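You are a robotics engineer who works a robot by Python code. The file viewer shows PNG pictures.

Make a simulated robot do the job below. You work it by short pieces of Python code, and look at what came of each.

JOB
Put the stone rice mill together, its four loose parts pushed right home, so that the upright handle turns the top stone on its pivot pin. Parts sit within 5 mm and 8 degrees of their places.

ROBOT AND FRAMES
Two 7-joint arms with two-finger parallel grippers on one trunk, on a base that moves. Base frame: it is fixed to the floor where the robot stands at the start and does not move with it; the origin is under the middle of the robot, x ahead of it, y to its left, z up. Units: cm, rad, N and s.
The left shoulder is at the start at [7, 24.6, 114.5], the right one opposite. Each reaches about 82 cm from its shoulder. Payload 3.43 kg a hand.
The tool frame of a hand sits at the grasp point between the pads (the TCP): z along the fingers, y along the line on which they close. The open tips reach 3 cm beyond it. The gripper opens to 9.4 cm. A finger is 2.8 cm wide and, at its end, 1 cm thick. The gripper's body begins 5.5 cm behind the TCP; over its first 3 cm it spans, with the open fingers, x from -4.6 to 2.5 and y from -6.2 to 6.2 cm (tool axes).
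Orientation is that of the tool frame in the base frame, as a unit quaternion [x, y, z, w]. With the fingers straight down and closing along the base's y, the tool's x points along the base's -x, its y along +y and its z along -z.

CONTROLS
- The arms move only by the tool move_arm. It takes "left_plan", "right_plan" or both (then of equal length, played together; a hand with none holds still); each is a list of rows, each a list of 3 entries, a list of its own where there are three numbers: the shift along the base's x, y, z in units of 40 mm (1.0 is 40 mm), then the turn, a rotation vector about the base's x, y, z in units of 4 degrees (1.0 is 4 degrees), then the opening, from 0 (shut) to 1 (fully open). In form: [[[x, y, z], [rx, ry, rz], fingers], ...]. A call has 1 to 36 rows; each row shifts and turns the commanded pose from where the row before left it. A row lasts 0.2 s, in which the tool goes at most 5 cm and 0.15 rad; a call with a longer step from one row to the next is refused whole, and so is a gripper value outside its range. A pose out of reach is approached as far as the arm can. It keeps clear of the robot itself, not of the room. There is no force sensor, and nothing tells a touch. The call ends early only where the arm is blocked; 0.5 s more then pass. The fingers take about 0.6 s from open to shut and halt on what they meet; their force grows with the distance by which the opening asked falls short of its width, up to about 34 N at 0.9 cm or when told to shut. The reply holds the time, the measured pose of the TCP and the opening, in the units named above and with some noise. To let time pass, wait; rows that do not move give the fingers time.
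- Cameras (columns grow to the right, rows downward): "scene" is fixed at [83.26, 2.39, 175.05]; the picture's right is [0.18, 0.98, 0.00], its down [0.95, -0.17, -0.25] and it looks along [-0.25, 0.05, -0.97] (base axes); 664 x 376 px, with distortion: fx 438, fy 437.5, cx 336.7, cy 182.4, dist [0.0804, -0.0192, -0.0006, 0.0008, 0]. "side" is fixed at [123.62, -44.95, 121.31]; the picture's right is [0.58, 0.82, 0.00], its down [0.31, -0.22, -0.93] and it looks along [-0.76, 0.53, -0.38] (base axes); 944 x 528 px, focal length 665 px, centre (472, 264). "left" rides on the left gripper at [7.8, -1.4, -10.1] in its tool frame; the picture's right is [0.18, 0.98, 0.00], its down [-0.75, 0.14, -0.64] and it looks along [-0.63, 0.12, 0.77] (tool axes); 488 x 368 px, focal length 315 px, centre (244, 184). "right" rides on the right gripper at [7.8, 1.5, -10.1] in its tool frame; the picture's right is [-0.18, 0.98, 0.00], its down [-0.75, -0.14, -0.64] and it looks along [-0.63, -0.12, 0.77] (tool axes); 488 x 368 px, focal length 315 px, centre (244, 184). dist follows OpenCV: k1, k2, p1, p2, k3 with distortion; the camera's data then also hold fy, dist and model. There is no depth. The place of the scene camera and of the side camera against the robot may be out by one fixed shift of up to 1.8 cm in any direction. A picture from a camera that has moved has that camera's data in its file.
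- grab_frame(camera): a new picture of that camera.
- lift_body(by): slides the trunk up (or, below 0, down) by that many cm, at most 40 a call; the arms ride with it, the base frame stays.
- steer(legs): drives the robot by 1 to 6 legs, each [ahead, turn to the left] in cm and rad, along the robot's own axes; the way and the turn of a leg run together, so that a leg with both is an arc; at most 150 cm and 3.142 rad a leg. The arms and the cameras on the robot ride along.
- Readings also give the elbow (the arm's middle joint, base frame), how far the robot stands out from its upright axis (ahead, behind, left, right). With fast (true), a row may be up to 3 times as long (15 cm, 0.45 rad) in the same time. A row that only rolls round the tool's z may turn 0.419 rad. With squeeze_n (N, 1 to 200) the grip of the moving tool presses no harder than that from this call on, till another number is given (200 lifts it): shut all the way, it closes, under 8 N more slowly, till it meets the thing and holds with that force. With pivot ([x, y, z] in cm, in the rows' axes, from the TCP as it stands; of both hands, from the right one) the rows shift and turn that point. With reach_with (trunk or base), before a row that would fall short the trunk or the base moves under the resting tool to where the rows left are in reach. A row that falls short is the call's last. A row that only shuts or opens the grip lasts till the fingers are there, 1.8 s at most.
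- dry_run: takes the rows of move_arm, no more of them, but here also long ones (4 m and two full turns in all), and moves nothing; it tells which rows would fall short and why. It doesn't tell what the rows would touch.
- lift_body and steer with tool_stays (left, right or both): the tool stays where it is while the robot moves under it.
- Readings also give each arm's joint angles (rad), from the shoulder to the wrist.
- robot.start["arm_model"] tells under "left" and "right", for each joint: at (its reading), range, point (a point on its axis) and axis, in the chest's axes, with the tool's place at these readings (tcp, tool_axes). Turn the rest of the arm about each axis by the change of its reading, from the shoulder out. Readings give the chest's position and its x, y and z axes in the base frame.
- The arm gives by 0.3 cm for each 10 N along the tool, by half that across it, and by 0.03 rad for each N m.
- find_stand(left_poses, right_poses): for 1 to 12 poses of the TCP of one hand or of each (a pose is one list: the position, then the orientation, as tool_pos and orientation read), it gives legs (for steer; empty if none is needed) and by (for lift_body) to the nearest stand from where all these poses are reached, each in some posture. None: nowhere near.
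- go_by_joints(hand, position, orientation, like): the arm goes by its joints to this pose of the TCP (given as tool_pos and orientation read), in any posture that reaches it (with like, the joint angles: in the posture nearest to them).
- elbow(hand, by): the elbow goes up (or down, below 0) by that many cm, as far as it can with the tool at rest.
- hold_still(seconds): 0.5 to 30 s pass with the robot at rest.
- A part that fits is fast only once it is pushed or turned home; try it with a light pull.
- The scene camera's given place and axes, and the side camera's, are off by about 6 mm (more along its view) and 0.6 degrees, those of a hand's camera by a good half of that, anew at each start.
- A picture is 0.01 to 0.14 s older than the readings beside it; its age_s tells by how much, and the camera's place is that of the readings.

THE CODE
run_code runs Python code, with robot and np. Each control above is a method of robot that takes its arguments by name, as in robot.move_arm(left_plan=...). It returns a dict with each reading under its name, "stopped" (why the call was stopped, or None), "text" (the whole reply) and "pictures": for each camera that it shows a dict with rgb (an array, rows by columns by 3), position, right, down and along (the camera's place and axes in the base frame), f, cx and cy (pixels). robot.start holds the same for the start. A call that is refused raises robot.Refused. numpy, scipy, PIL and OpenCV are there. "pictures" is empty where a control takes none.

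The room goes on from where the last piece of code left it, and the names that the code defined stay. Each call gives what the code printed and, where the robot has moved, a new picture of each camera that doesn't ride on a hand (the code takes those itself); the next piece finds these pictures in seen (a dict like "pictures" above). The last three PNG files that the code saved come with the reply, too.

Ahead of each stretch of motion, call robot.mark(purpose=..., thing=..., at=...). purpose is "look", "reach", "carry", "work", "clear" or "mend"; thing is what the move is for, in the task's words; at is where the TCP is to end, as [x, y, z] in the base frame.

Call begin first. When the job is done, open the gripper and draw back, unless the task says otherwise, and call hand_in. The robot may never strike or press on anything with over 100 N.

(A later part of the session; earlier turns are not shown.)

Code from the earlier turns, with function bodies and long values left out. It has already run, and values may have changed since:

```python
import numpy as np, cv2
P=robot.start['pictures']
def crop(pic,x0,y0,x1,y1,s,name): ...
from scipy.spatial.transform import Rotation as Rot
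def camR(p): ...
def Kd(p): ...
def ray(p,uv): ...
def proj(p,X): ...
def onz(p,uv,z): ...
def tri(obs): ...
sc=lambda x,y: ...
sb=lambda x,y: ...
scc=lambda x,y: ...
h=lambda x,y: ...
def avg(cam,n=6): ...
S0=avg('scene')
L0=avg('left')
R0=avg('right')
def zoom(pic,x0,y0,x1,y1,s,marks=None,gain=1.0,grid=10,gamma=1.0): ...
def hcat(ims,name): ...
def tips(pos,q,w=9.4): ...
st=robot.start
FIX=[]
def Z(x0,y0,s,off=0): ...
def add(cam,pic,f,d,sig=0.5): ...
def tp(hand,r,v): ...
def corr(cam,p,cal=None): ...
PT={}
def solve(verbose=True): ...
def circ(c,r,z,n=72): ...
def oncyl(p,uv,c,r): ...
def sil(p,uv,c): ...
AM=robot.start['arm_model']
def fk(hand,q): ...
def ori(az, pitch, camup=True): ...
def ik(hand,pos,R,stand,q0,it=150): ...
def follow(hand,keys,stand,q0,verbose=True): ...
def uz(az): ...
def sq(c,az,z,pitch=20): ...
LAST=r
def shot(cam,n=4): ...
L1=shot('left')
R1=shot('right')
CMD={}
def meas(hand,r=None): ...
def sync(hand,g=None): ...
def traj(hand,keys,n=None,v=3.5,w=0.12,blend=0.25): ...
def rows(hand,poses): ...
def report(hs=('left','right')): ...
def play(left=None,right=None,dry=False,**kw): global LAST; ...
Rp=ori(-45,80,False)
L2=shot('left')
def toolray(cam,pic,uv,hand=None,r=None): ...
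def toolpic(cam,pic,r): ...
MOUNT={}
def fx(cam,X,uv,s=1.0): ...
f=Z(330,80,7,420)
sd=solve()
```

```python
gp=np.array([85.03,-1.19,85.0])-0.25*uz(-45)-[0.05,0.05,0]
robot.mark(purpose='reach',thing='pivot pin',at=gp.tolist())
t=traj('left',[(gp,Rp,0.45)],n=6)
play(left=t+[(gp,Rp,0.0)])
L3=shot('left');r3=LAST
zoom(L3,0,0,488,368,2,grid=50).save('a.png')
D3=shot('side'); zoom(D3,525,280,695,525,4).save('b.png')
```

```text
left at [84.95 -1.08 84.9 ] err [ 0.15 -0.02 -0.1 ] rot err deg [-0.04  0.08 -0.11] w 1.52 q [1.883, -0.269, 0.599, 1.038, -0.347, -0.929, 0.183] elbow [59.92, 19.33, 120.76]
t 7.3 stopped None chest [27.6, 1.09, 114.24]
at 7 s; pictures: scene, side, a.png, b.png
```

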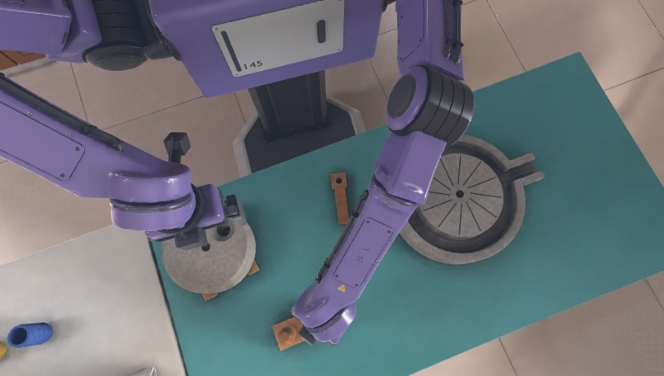

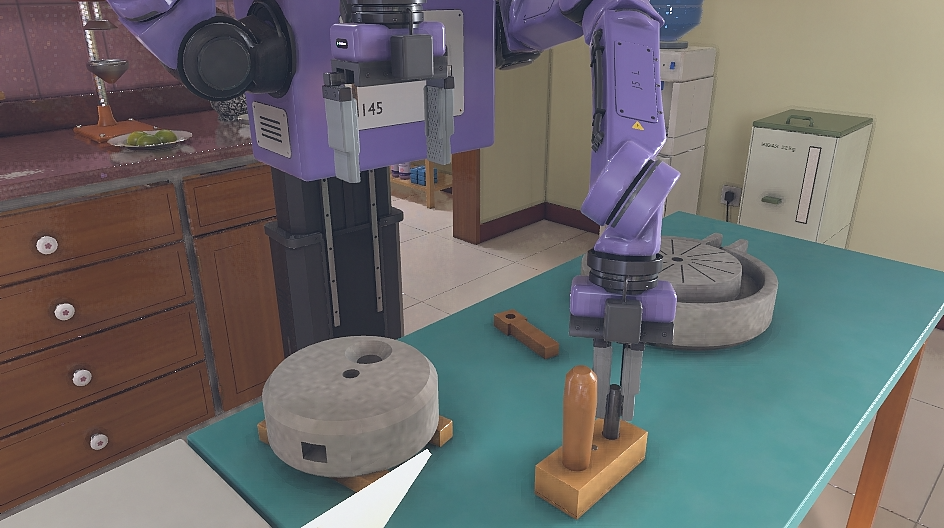

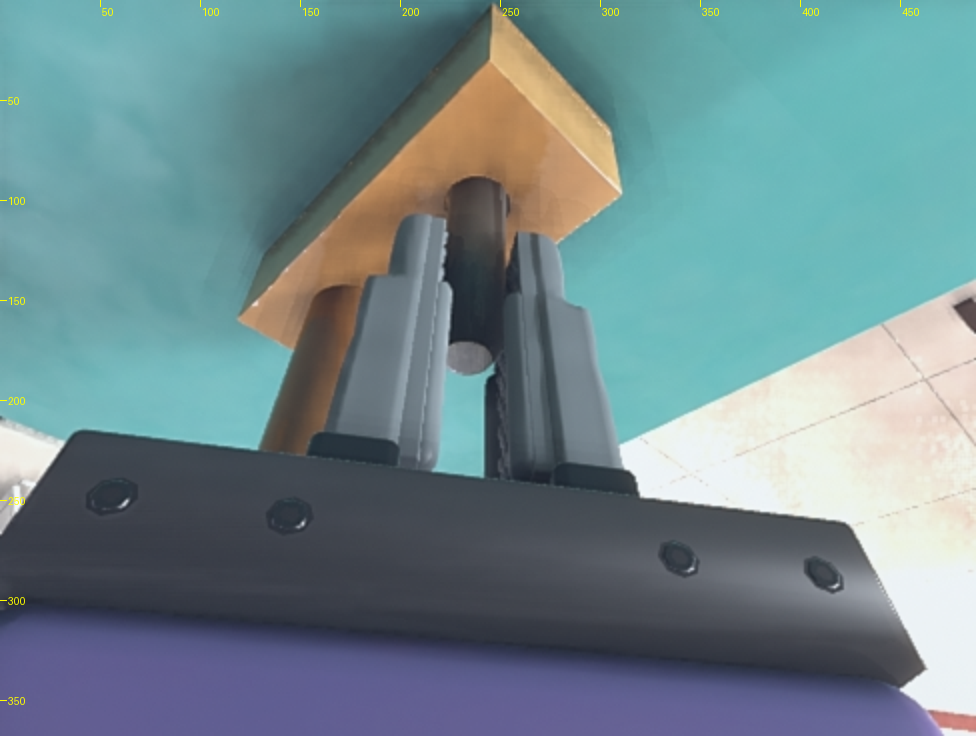

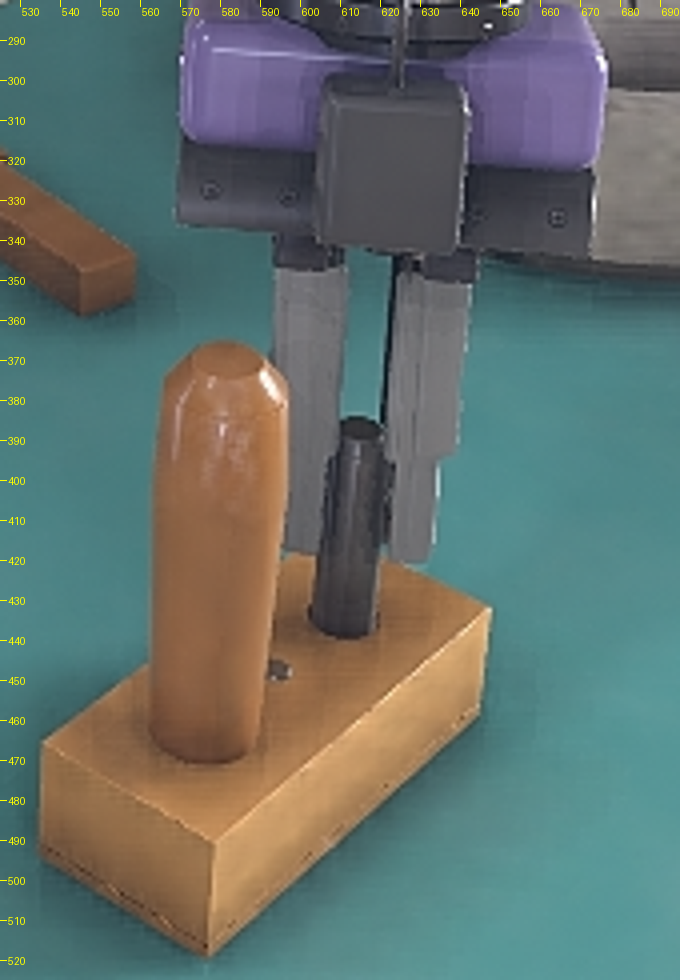

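```python
B=PT['b_hole'].copy()
Rb=ori(30,80,False)
tgt=np.r_[B[:2],94.3]-0.25*uz(30)
robot.mark(purpose='carry',thing='pivot pin',at=[tgt[0],tgt[1],89.0])
t=traj('left',[(gp+[0,0,5.5],Rp,0),(gp+[-3,5,10.5],ori(-38,80,False),0),(tgt+[2,-3,2],ori(22,80,False),0),(tgt,Rb,0)],v=3.2)
play(left=t,dry=True)
play(left=t)
L4=shot('left');r4=LAST;D4=shot('side');S4=shot('scene')
allp=np.array([PT[n] for n in PT])
zoom(L4,0,0,488,368,2,proj(corr('left',L4),allp),grid=50).save('a.png')
hcat([zoom(D4,640,170,720,280,8),zoom(L4,190,0,290,190,5)],'b.png')
```

```text
18 rows: every row is in reach
left at [65.19 32.46 94.18] err [ 0.1   0.11 -0.12] rot err deg [-0.17 -0.03 -0.1 ] w 1.52 q [2.827, 0.059, -0.051, 2.335, -0.213, -0.393, 0.754] elbow [43.87, 29.25, 141.04]
t 11.4 stopped None chest [27.61, 1.12, 114.3]
at 11 s; pictures: scene, side, a.png, b.png
```

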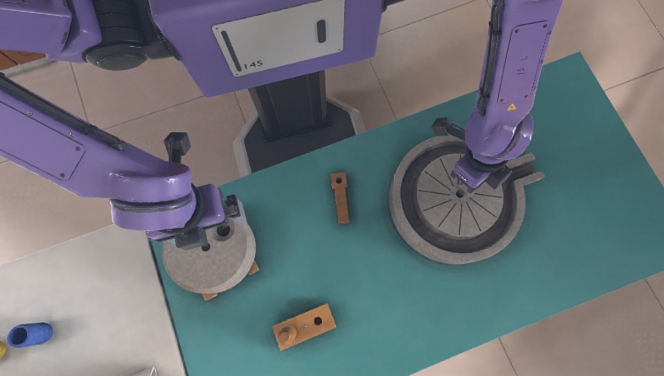

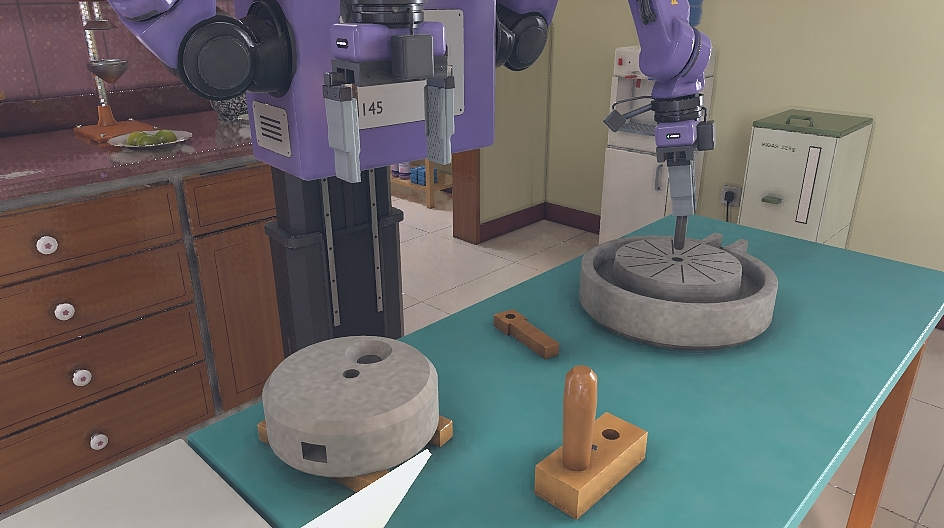

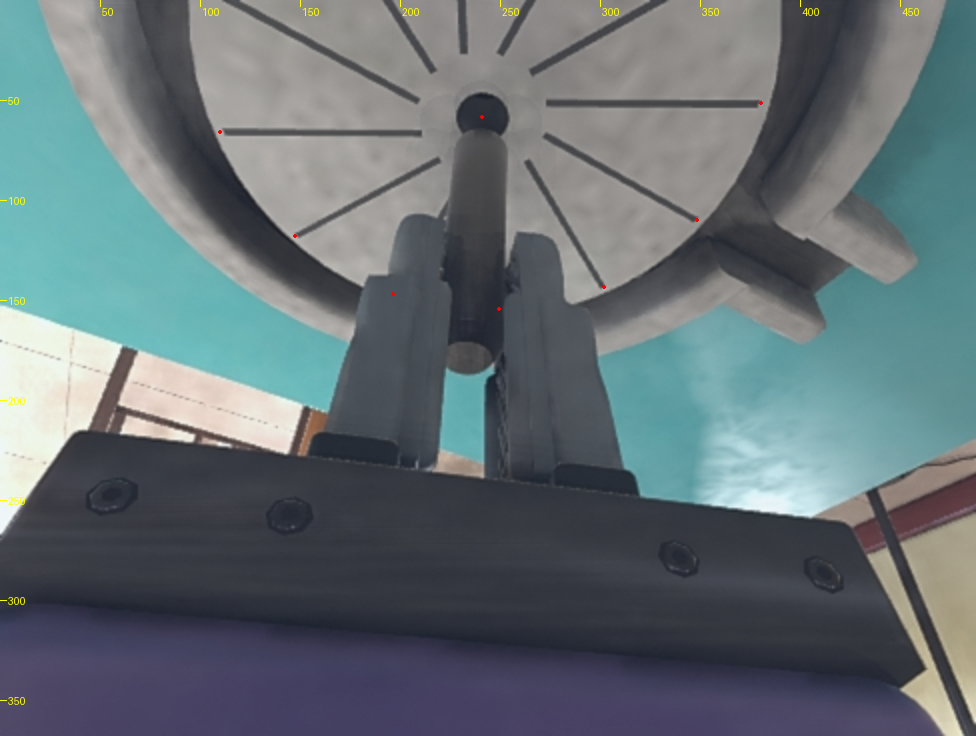

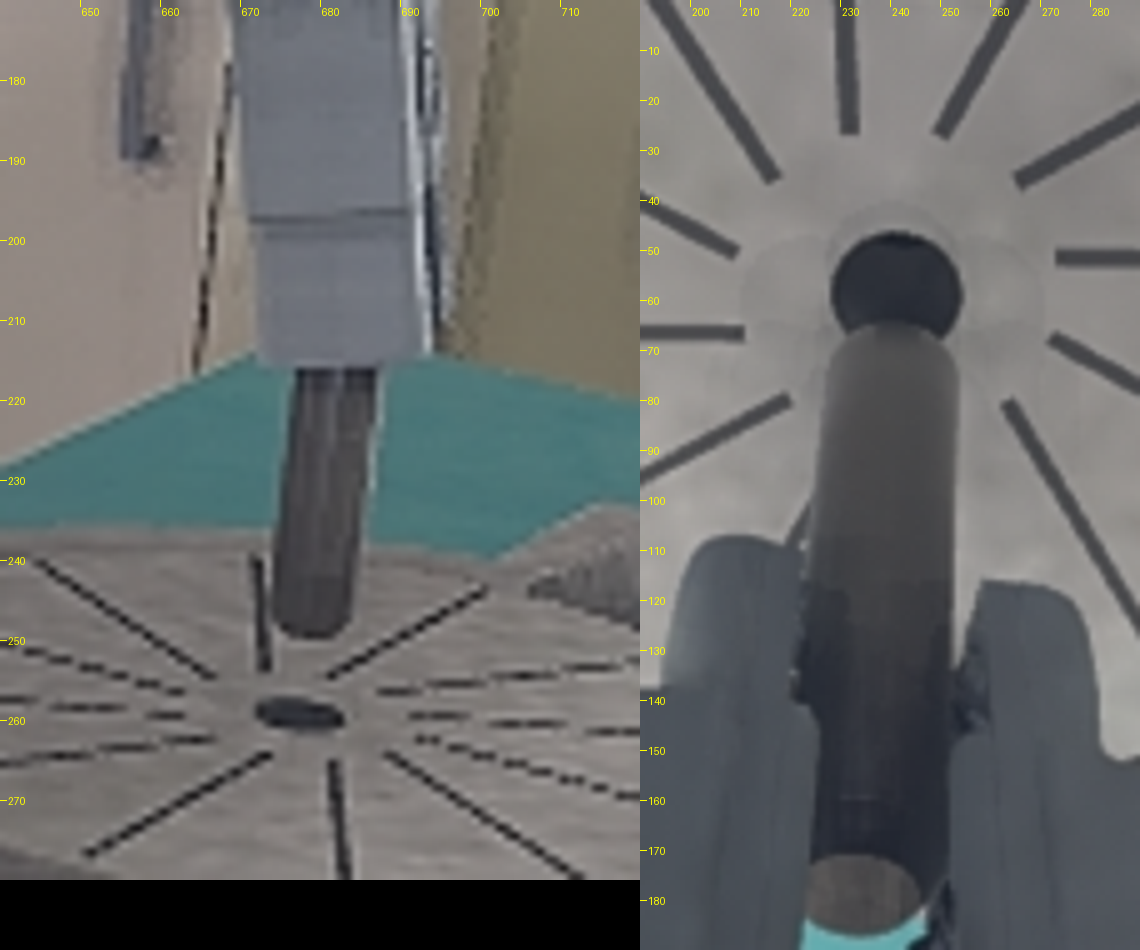

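```python
add('left',L4,Z(190,0,5,640),dict(b_hole=(896.5,292)),0.6)
add('left',L4,h,dict(g1=(760,103),g2=(697,220),g3=(603,287),g6=(297,236),g7=(224,132)),1.2)
sd=solve(); B=PT['b_hole'].copy(); print(B)
Dc=corr('side',D4);Lc=corr('left',L4)
f=Z(640,170,8)
print('hole',sil(Dc,f(255,713),B),sil(Dc,f(346,718),B))
for a,b in [((297,375),(384,375)),((273,600),(356,605))]: print('pin side',sil(Dc,f(*a),B),sil(Dc,f(*b),B))
print('bottom',sil(Dc,f(312,636),B))
f=Z(190,0,5,640)
print('hole',sil(Lc,f(830,292),B),sil(Lc,f(963,294),B))
for a,b in [((825,390),(960,395)),((813,560),(956,560))]: print('pin hand',sil(Lc,f(*a),B),sil(Lc,f(*b),B))
print('top',sil(Lc,f(862,896),B))
```

```text
cost 41.77323211170789 n 322
scene [ 0.01 -0.3   0.93] [-0.04 -0.11 -0.07]
side [ 0.12 -0.05 -0.42] [ 0.19  0.23 -0.09]
left [ 0.39  0.01 -0.48] [-0.04  0.06 -0.04]
right [ 0.09 -0.03  0.15] [-0.09  0.06  0.42]
shift [-1.47  0.73 -0.53]
  res scene None bt1 [-1.13 -0.35]
  res side None g4 [2.59 0.23]
[65.29 32.49 84.02]
hole (np.float64(-0.72), np.float64(83.96)) (np.float64(0.89), np.float64(84.06))
pin side (np.float64(-0.7), np.float64(90.53)) (np.float64(0.79), np.float64(90.68))
pin side (np.float64(-0.64), np.float64(86.2)) (np.float64(0.81), np.float64(86.28))
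bottom (np.float64(0.11), np.float64(85.58))
hole (np.float64(0.83), np.float64(84.28)) (np.float64(-0.84), np.float64(84.04))
pin hand (np.float64(0.74), np.float64(86.49)) (np.float64(-0.83), np.float64(86.37))
pin hand (np.float64(0.65), np.float64(89.67)) (np.float64(-0.83), np.float64(89.5))
top (np.float64(-0.09), np.float64(94.15))
at 11 s; pictures: none, as the robot has not moved
```

```python
p0=CMD['left'][0].copy(); p1=p0+[0.02,-0.03,0]; p1[2]=89.0
robot.mark(purpose='work',thing='pivot pin',at=p1.tolist())
play(left=traj('left',[(p1,Rb,0)],n=11))
L5=shot('left');D5=shot('side')
hcat([zoom(D5,640,190,720,300,8),zoom(L5,190,30,290,200,5)],'b.png')
```

```text
left at [65.23 32.4  89.58] err [0.12 0.08 0.58] rot err deg [ 0.25 -0.27 -0.08] w 1.52 q [2.651, 0.017, -0.058, 2.309, -0.251, -0.213, 0.728] elbow [48.66, 28.23, 138.92]
t 13.8 stopped None chest [27.39, 1.01, 114.49]
at 14 s; pictures: scene, side, b.png
```

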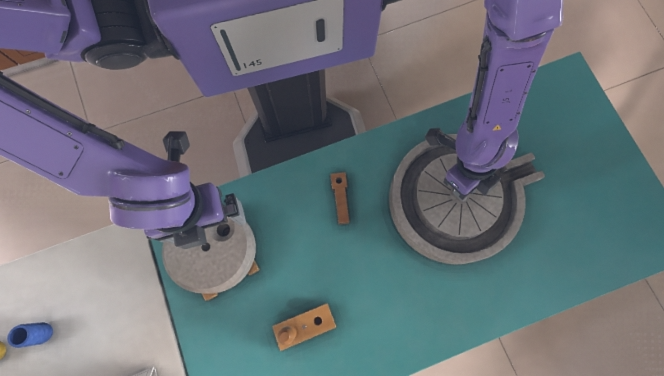

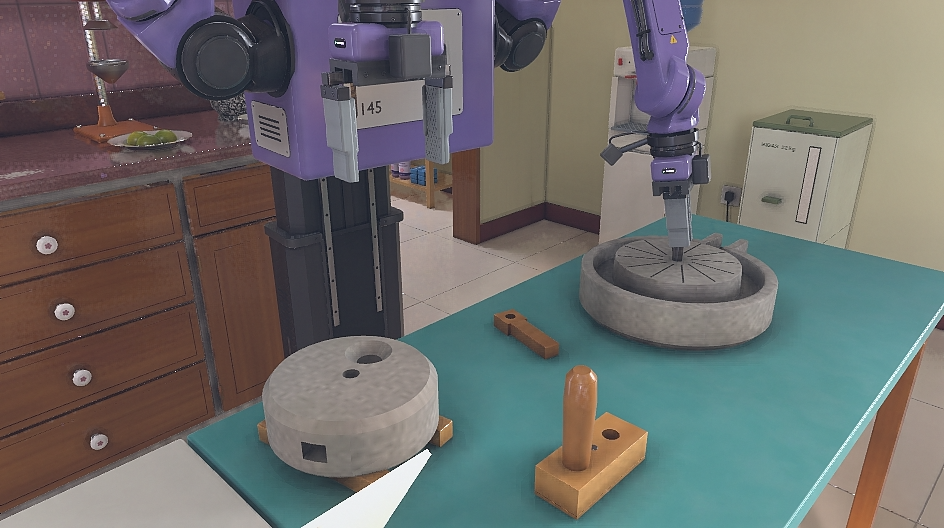

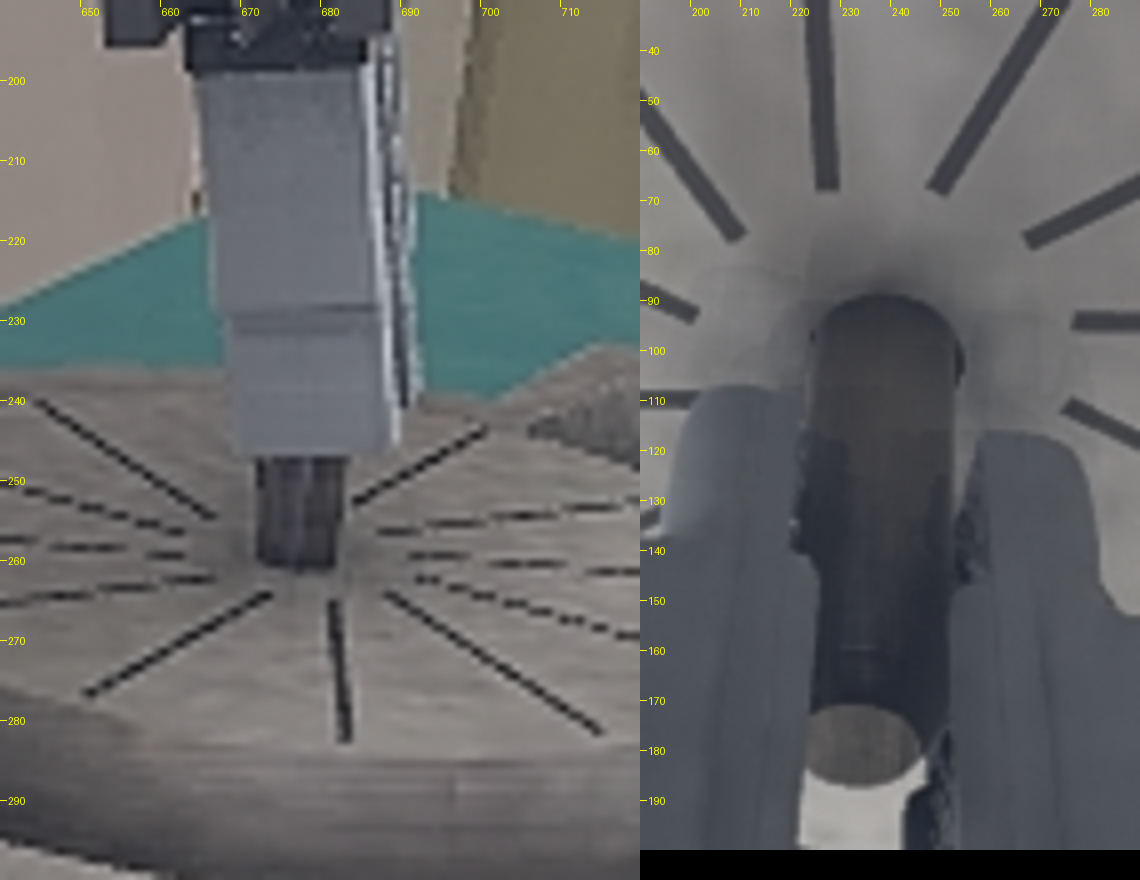

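```python
p2=p1+[0,0,-0.75]
robot.mark(purpose='work',thing='pivot pin',at=p2.tolist())
play(left=traj('left',[(p2,Rb,0)],n=4))
L6=shot('left');D6=shot('side')
hcat([zoom(D6,640,190,720,300,8),zoom(L6,190,30,290,200,5)],'b.png')
print(L5['position'],L6['position'])
```

```text
left at [65.15 32.29 89.32] err [ 0.04 -0.03  1.07] rot err deg [ 0.64 -0.4  -0.05] w 1.5 q [2.642, 0.003, -0.056, 2.307, -0.25, -0.201, 0.731] elbow [48.71, 28.11, 138.71]
t 15.0 stopped None chest [27.38, 0.93, 114.53]
[57.58 26.52 97.94] [57.67 26.25 97.63]
at 15 s; pictures: scene, side, b.png
```

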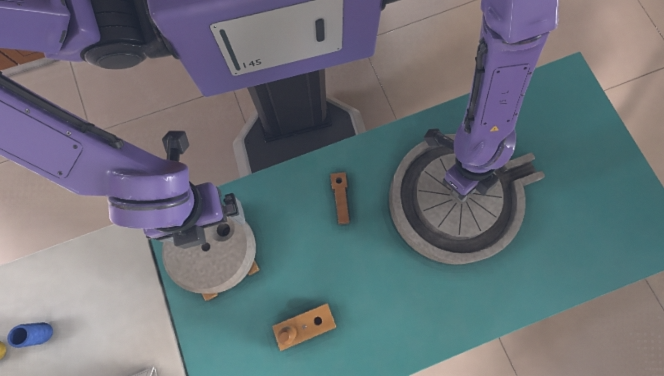

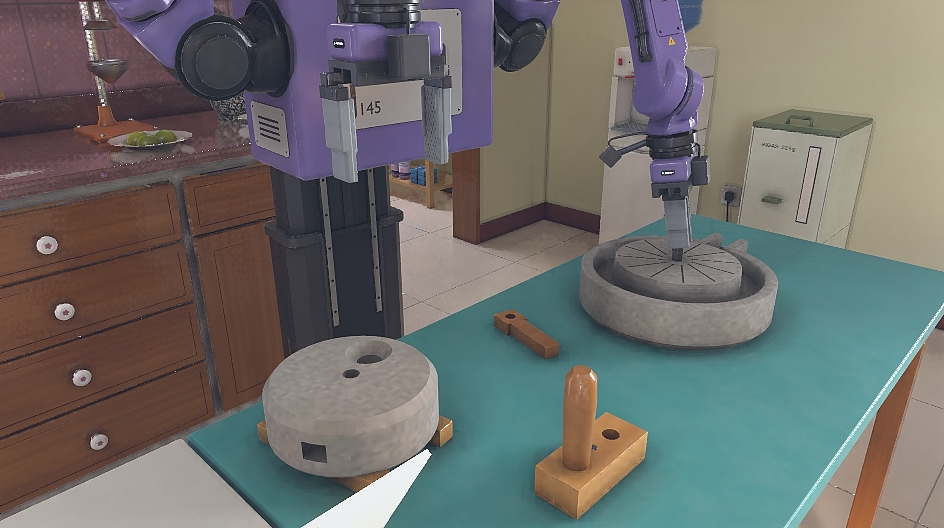

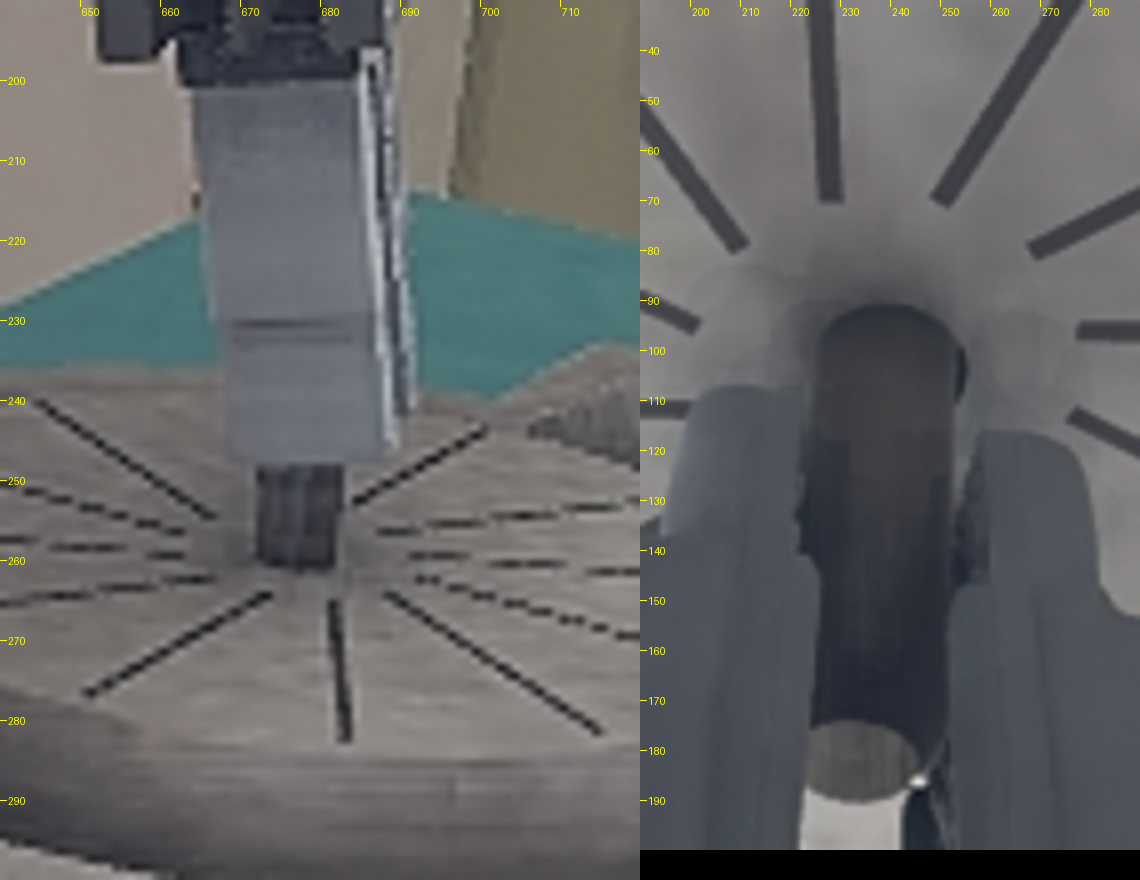

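```python
p3=p2.copy(); p3[2]=89.85
robot.mark(purpose='work',thing='pivot pin',at=p3.tolist())
play(left=traj('left',[(p3,Rb,0)],n=4))
L7=shot('left');D7=shot('side')
hcat([zoom(D7,640,190,720,300,8),zoom(L7,190,30,290,200,5)],'b.png')
print(L7['position'])
```

```text
left at [65.26 32.39 89.87] err [0.15 0.07 0.02] rot err deg [-0.06  0.01 -0.12] w 1.56 q [2.667, 0.024, -0.056, 2.313, -0.244, -0.232, 0.726] elbow [48.09, 28.28, 138.86]
t 16.1 stopped None chest [27.55, 1.15, 114.5]
[57.86 26.37 98.31]
at 16 s; pictures: scene, side, b.png
```

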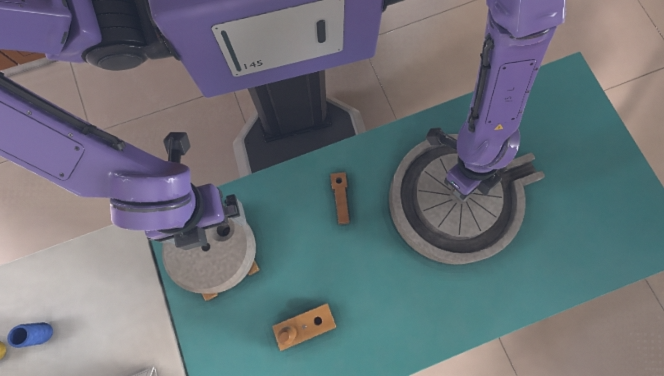

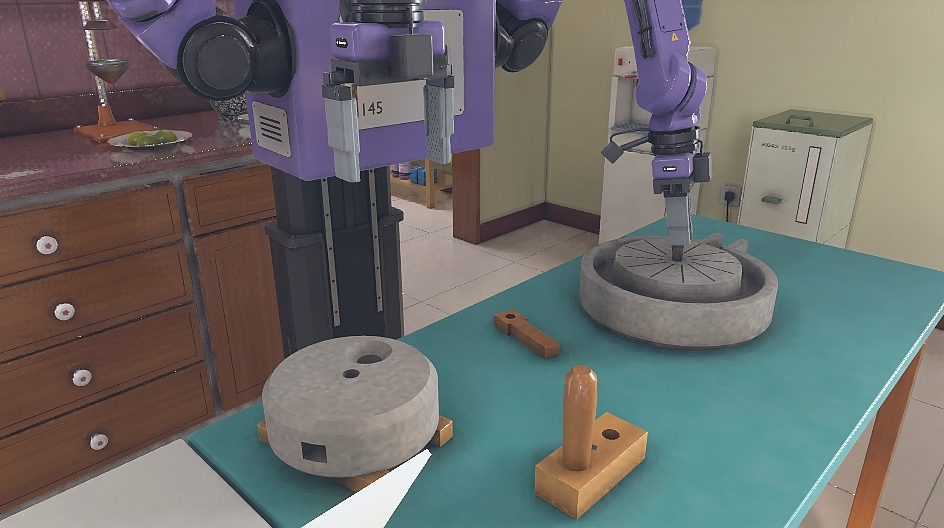

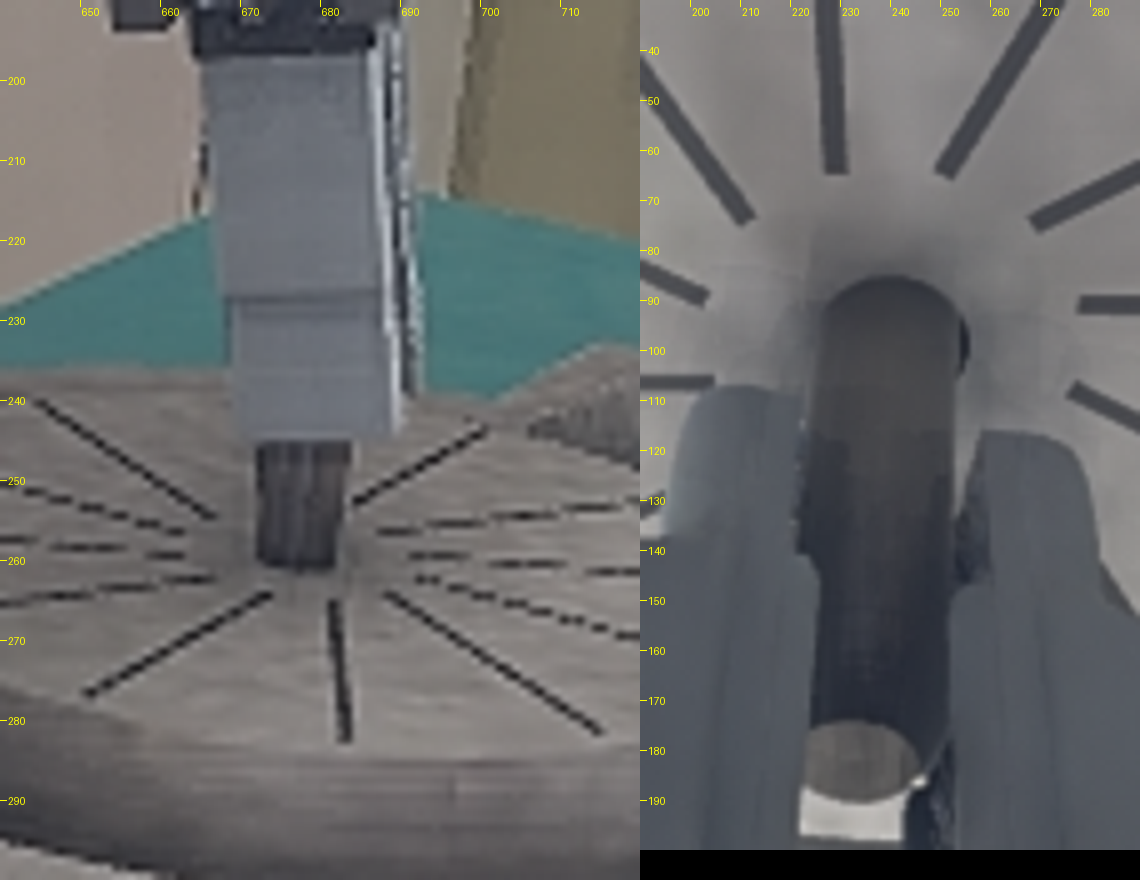

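```python
def stretch(pic,x0,y0,x1,y1,s,lo,hi,marks=None):
    q=dict(pic); q['rgb']=np.clip((pic['rgb'].astype(float)-lo)/(hi-lo)*255,0,255).astype(np.uint8); return zoom(q,x0,y0,x1,y1,s,marks)
print(L4['rgb'][44:68,241].mean(1))
Lc=corr('left',L4)
hcat([stretch(L4,224,42,258,72,20,25,70),stretch(L4,224,42,258,72,20,25,70,proj(Lc,np.vstack([circ(B,.83,B[2],24),circ(B,.83,B[2]-3,48)])))],'a.png')
hcat([stretch(S0,452,187,468,201,30,20,70,proj(corr('scene',S0),circ(B,.83,B[2]-3,24))),stretch(L0,282,130,300,147,30,20,80)],'b.png')
```

```text
[134.33 138.33  80.67  37.33  36.67  45.67  51.33  51.67  51.67  51.33  51.    50.33  49.67  50.    48.33  47.    45.67  45.67  44.    45.    54.33  60.33
  65.33  69.67]
at 16 s; pictures: a.png, b.png
```

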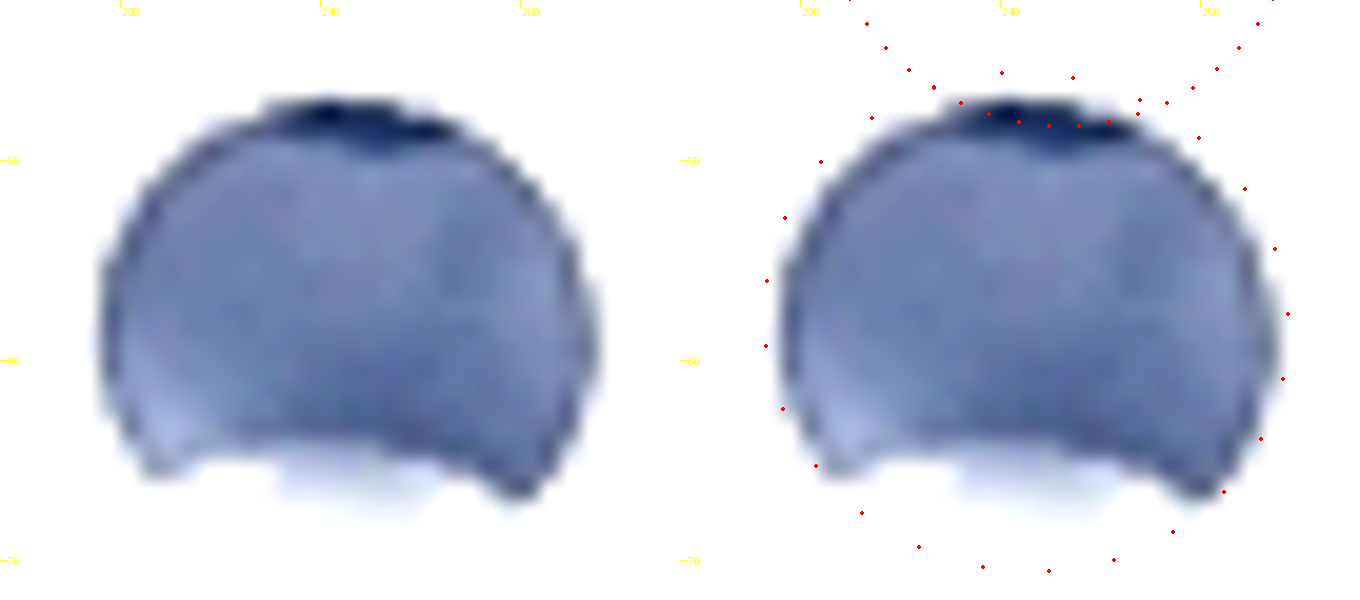

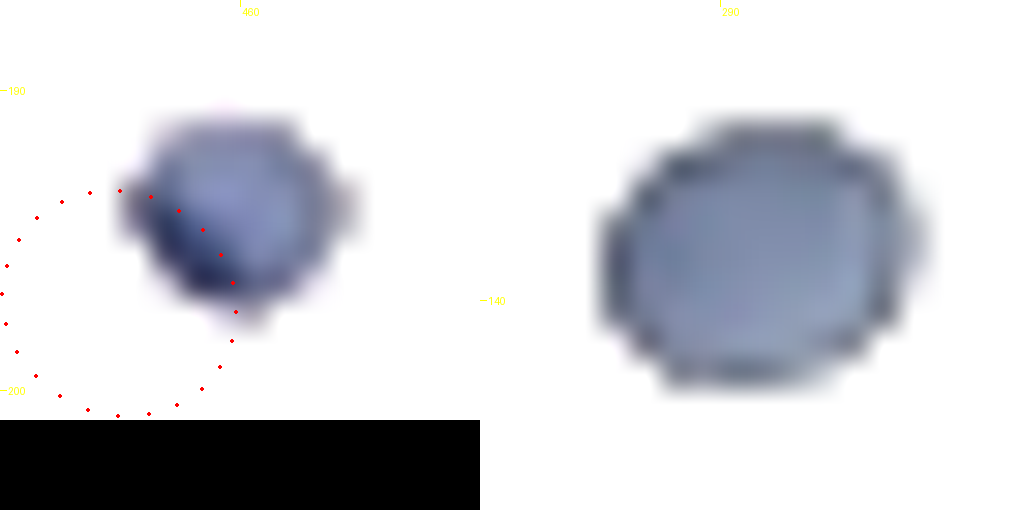

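```python
p4=p2.copy(); p4[2]=88.75
robot.mark(purpose='work',thing='pivot pin',at=p4.tolist())
t=traj('left',[(p4,Rb,0)],n=4)
play(left=t+[(p4,Rb,0)])
T=PT['t_hole'].copy(); print(T)
PITCH=22
def sqz(c,psi,z,d):
    # returns left and right poses; d = distance of each TCP from the stone's axis
    return (np.r_[c[:2],z]+uz(psi)*d,ori(psi+180,PITCH),1.0),(np.r_[c[:2],z]-uz(psi)*d,ori(psi,PITCH),1.0)
pr=np.radians(PITCH); D0T=np.sqrt(8.93**2-4.73**2)+3*np.cos(pr)+1.41*np.sin(pr); print(D0T)
```

```text
left at [65.12 32.38 89.28] err [0.01 0.06 0.53] rot err deg [ 0.39 -0.35 -0.07] w 1.56 q [2.644, 0.014, -0.059, 2.309, -0.248, -0.206, 0.723] elbow [48.63, 28.38, 138.55]
t 17.2 stopped None chest [27.32, 1.09, 114.58]
[ 66.7  -20.71  84.24]
10.884177532091073
at 17 s; pictures: scene, side
```

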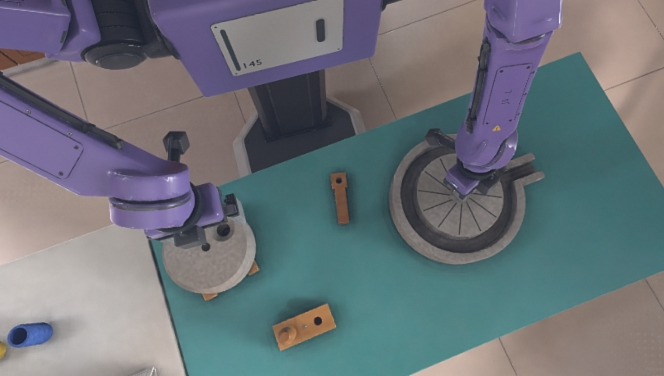

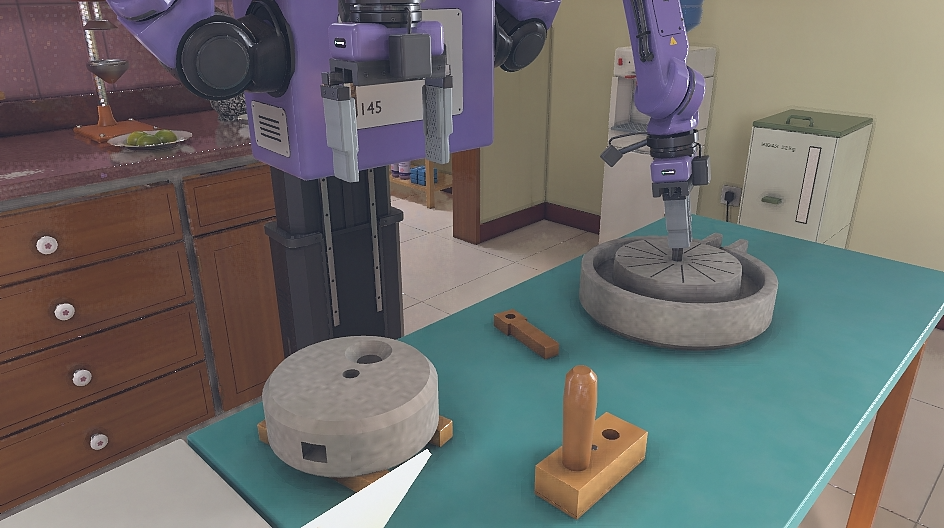

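```python
def slerp(Ra,Rb_,t): return Rot.from_rotvec((Rb_*Ra.inv()).as_rotvec()*t)*Ra
for psi0,psi1 in[(80,105),(80,95),(80,115)]:
    l0,r0=sqz(T,psi0,82.6,D0T+2.0); l1,r1=sqz(T,psi0,81.6,D0T-1.3); l2,r2=sqz(T,psi0,94.5,D0T-1.3); l3,r3_=sqz(B,psi1,94.5,D0T-1.3); l4,r4_=sqz(B,psi1,87.3,D0T-1.3); l5,r5=sqz(B,psi1,88,D0T+4)
    Lk=[(p4+[0,0,7],Rb,.5),(np.array([69,6,93.]),slerp(Rb,l0[1],.75),1),l0,l1,l2,l3,l4,l5]
    Rk=[tuple(CMD['right']),(np.array([64.5,-34,95.]),slerp(CMD['right'][1],r0[1],.75),1),r0,r1,r2,r3_,r4_,r5]
    print(psi0,psi1); play(left=Lk,right=Rk,dry=True)
```

```text
80 105
8 rows: every row is in reach
80 95
8 rows: every row is in reach
80 115
8 rows: every row is in reach
at 17 s; pictures: scene, side
```

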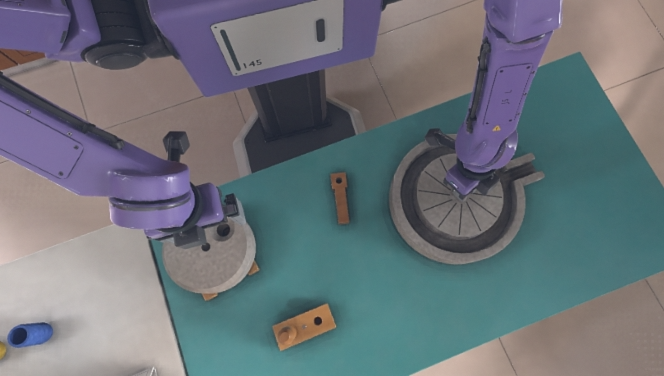

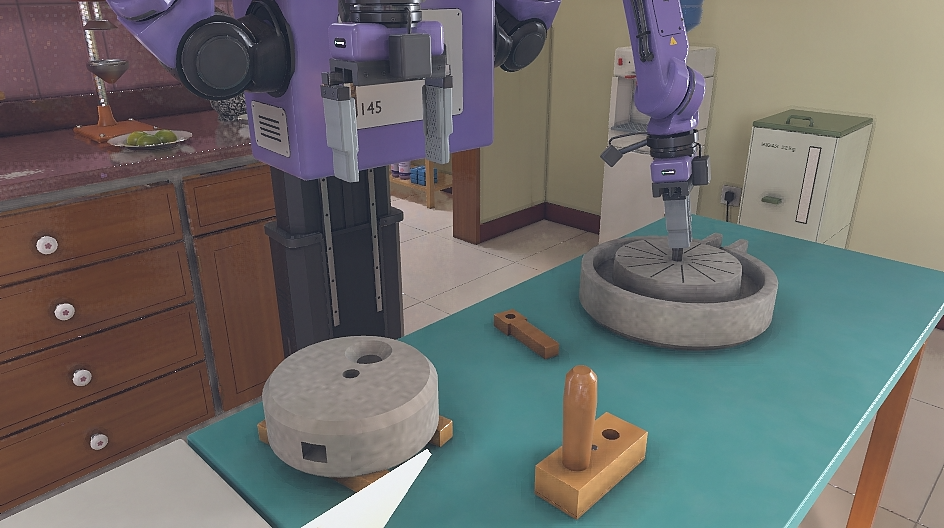

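```python
robot.mark(purpose='clear',thing='pivot pin',at=(p4+[0,0,7]).tolist())
pa=p4+[0,0,0.55]
t=[(pa,Rb,0.25),(pa,Rb,0.45),(pa+[0,0,1.2],Rb,0.5),(pa+[0,0,3.6],Rb,0.55),(pa+[0,-0.5,6.2],Rb,0.6)]
play(left=t)
l0,r0=sqz(T,80,83.0,D0T+2.0)
robot.mark(purpose='reach',thing='top stone',at=sqz(T,80,81.6,D0T)[0][0].tolist())
tl=traj('left',[(np.array([68.5,8,94.]),slerp(Rb,l0[1],.72),1),l0],n=21)
tr=traj('right',[(np.array([64.5,-34,94.]),slerp(CMD['right'][1],r0[1],.72),1),r0],n=21)
play(left=tl,right=tr)
L8=shot('left');R8=shot('right')
m=np.vstack([circ(T,8.93,83.35),circ(T,8.05,T[2]),circ(T,8.93,78.5)])
zoom(L8,0,0,488,368,2,proj(corr('left',L8),m),grid=50).save('a.png');zoom(R8,0,0,488,368,2,proj(corr('right',R8),m),grid=50).save('b.png')
```

```text
left at [65.22 31.92 95.38] err [ 0.11  0.1  -0.12] rot err deg [-0.14 -0.14 -0.1 ] w 5.63 q [2.869, 0.066, -0.031, 2.337, -0.211, -0.443, 0.789] elbow [42.71, 28.89, 141.51]
t 18.9 stopped None chest [27.57, 1.27, 114.45]
left at [68.93 -8.12 82.91] err [-0.01 -0.1  -0.09] rot err deg [0.08 0.23 0.05] w 9.14 q [1.559, 0.19, 0.848, 1.517, 0.709, -0.634, 0.948] elbow [60.83, 31.94, 112.33]
right at [ 64.7  -33.46  82.81] err [ 0.24 -0.06 -0.19] rot err deg [-0.09  0.08  0.17] w 9.39 q [2.478, 2.293, 0.449, 1.742, -0.466, -1.682, 1.925] elbow [29.56, -46.28, 98.45]
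t 23.7 stopped None chest [27.53, 1.22, 114.46]
at 24 s; pictures: scene, side, a.png, b.png
```

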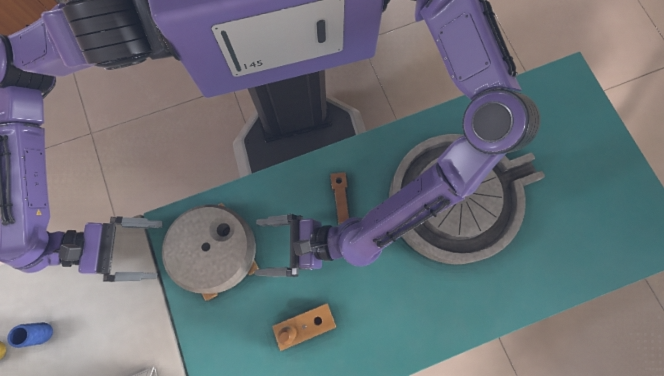

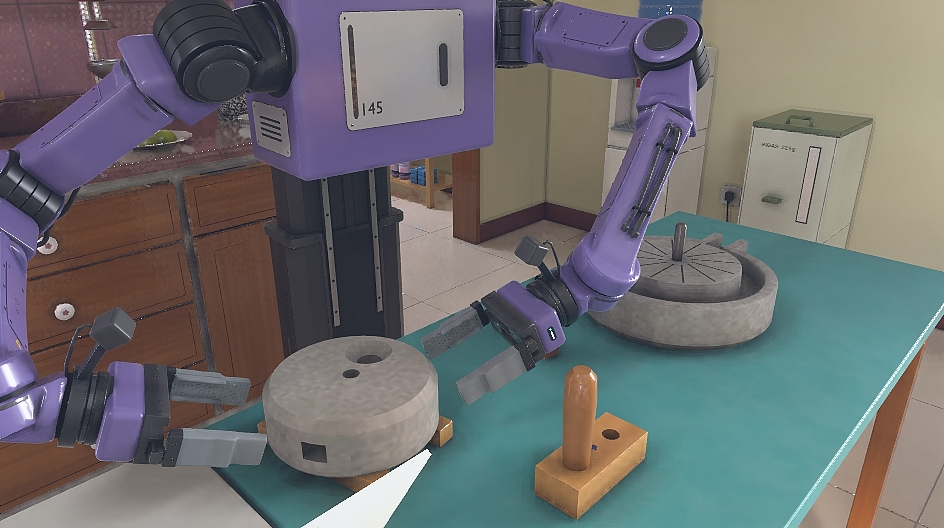

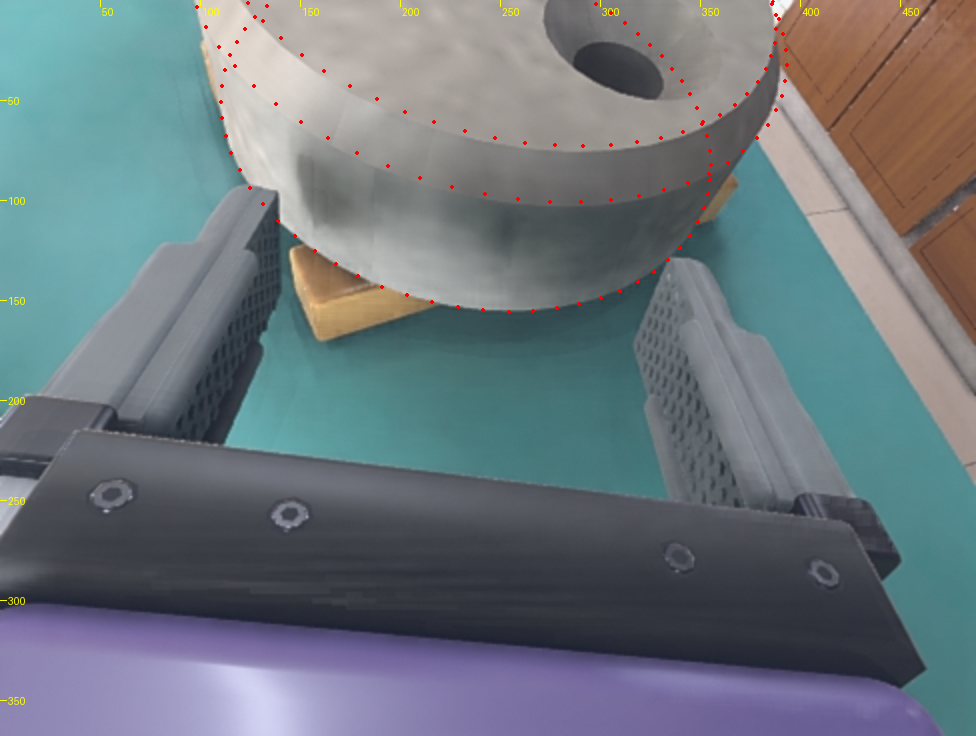

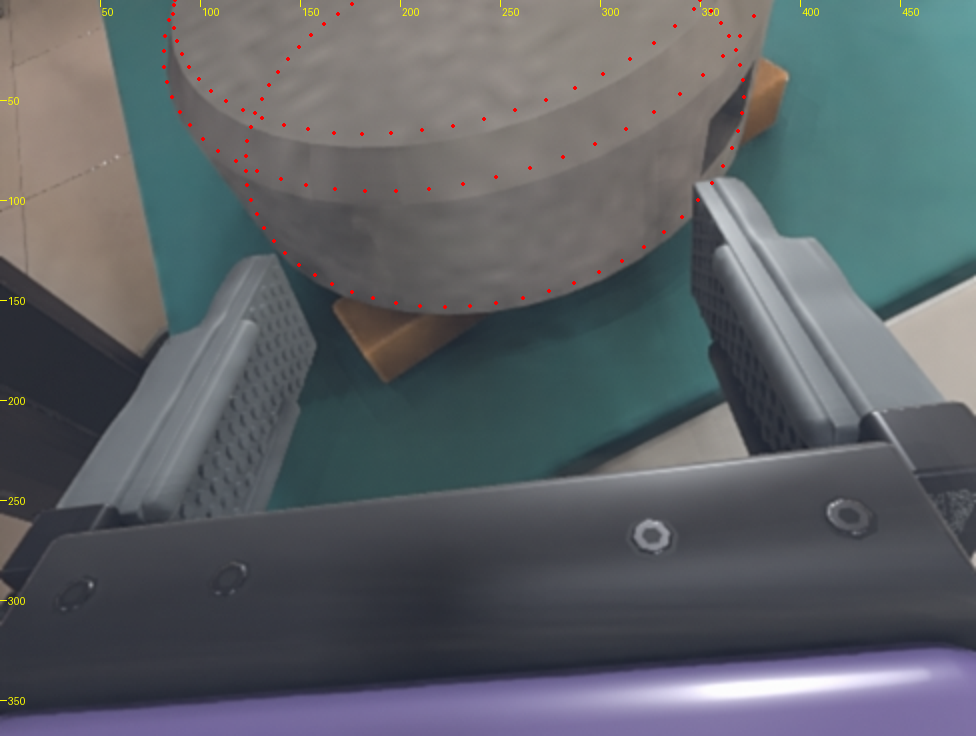

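```python
def chest():
    return np.array(LAST['chest position']),Rot.from_matrix(np.array(LAST['chest axes']).T)
def sim(hand,q,poses,W=None,bias=0,ref=None):
    cp,cR=chest(); q=np.array(q,float); out=[]; W=np.ones(7) if W is None else np.array(W)
    rg=np.array(AM[hand]['range'])
    for p1,R1,_ in poses:
        pl=cR.inv().apply(p1-cp); Rl=(cR.inv()*R1).as_matrix()
        for k in range(12):
            p,M,pts,axs=fk(hand,q)
            e=np.r_[(pl-p)/100,Rot.from_matrix(Rl@M.T).as_rotvec()*.3]
            J=np.vstack([np.cross(axs,p-pts).T/100,axs.T*.3])*W
            Ji=J.T@np.linalg.inv(J@J.T+1e-5*np.eye(6))
            dq=Ji@e*0.5
            if bias: dq=dq+(np.eye(7)-Ji@J)@((ref-q)*bias)
            q=np.clip(q+dq*W,rg[:,0],rg[:,1])
        out.append(q.copy())
    return np.array(out)
print(sim('right',AM['right']['at'],tr)[-1], LAST['right_joint angles'])
print(sim('left',[2.869, 0.066, -0.031, 2.337, -0.211, -0.443, 0.789],tl)[-1], LAST['left_joint angles'])
def carry(c0,c1,psi0,psi1,z0,z1,d,n):
    L=[];Rr=[]
    for s in np.linspace(0,1,n+1)[1:]:
        l,r=sqz(c0+(c1-c0)*s,psi0+(psi1-psi0)*s,z0+(z1-z0)*s,d);L.append(l);Rr.append(r)
    return L,Rr
for psi1 in(95,105,115):
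    a=carry(T,T,80,80,81.6,94.5,D0T,5);b=carry(T,B,80,psi1,94.5,94.5,D0T,15);c=carry(B,B,psi1,psi1,94.5,87.4,D0T,3)
    for i,hd in enumerate(('left','right')):
        Q=sim(hd,LAST[hd+'_joint angles'],a[i]+b[i]+c[i]); print(psi1,hd,'max step',np.abs(np.diff(Q,axis=0)).max(0),'min|q6|',np.abs(Q[:,5]).min()); 
        if psi1==105: print(Q[::2])
```

```text
[ 2.73  1.32 -0.59  1.75  0.57 -1.26  0.94] [2.478, 2.293, 0.449, 1.742, -0.466, -1.682, 1.925]
[ 1.56  0.18  0.84  1.51  0.72 -0.64  0.94] [1.559, 0.19, 0.848, 1.517, 0.709, -0.634, 0.948]
95 left max step [0.18 0.11 0.12 0.1  0.04 0.11 0.07] min|q6| 0.5703425164903112
95 right max step [0.19 0.23 0.22 0.08 0.18 0.2  0.18] min|q6| 1.0166229265161295
105 left max step [0.14 0.12 0.16 0.1  0.09 0.1  0.04] min|q6| 0.560150472766325
[[ 1.58  0.15  0.87  1.52  0.72 -0.6   0.96]
 [ 1.71  0.19  0.89  1.63  0.73 -0.57  1.02]
 [ 1.85  0.21  0.9   1.71  0.75 -0.57  1.1 ]
 [ 1.9   0.44  0.83  1.9   0.72 -0.56  1.03]
 [ 2.    0.65  0.7   2.03  0.67 -0.61  1.02]
 [ 2.14  0.84  0.51  2.11  0.6  -0.7   1.04]
 [ 2.33  1.    0.27  2.13  0.51 -0.83  1.11]
 [ 2.59  1.12 -0.04  2.09  0.45 -0.99  1.19]
 [ 2.83  1.14 -0.34  2.    0.5  -1.17  1.21]
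 [ 2.94  1.12 -0.53  1.86  0.59 -1.36  1.23]
 [ 2.9   1.19 -0.54  1.74  0.58 -1.43  1.23]
 [ 2.74  1.36 -0.39  1.65  0.43 -1.39  1.24]]
105 right max step [0.22 0.24 0.25 0.07 0.17 0.19 0.18] min|q6| 1.094024952239488
[[ 2.46  2.3   0.46  1.83 -0.5  -1.63  1.96]
 [ 2.38  2.27  0.61  1.94 -0.44 -1.64  2.07]
 [ 2.33  2.24  0.76  2.02 -0.37 -1.66  2.19]
 [ 2.41  2.19  0.59  2.15 -0.5  -1.48  2.2 ]
 [ 2.58  2.09  0.33  2.22 -0.63 -1.27  2.2 ]
 [ 2.97  2.03 -0.12  2.25 -0.78 -1.09  2.26]
 [ 2.97  2.45 -0.26  2.24 -1.09 -1.39  2.61]
 [ 2.97  2.57 -0.39  2.2  -1.24 -1.57  2.78]
 [ 2.97  2.57 -0.54  2.17 -1.32 -1.64  2.91]
 [ 2.97  2.57 -0.65  2.14 -1.33 -1.76  3.  ]
 [ 2.97  2.57 -0.7   2.08 -1.36 -1.78  3.  ]
 [ 2.97  2.57 -0.71  1.98 -1.42 -1.66  2.83]]
115 left max step [0.19 0.12 0.22 0.11 0.11 0.11 0.05] min|q6| 0.5153146476948582
115 right max step [0.22 0.25 0.25 0.06 0.15 0.21 0.19] min|q6| 1.2027829812817887
at 24 s; pictures: none, as the robot has not moved
```

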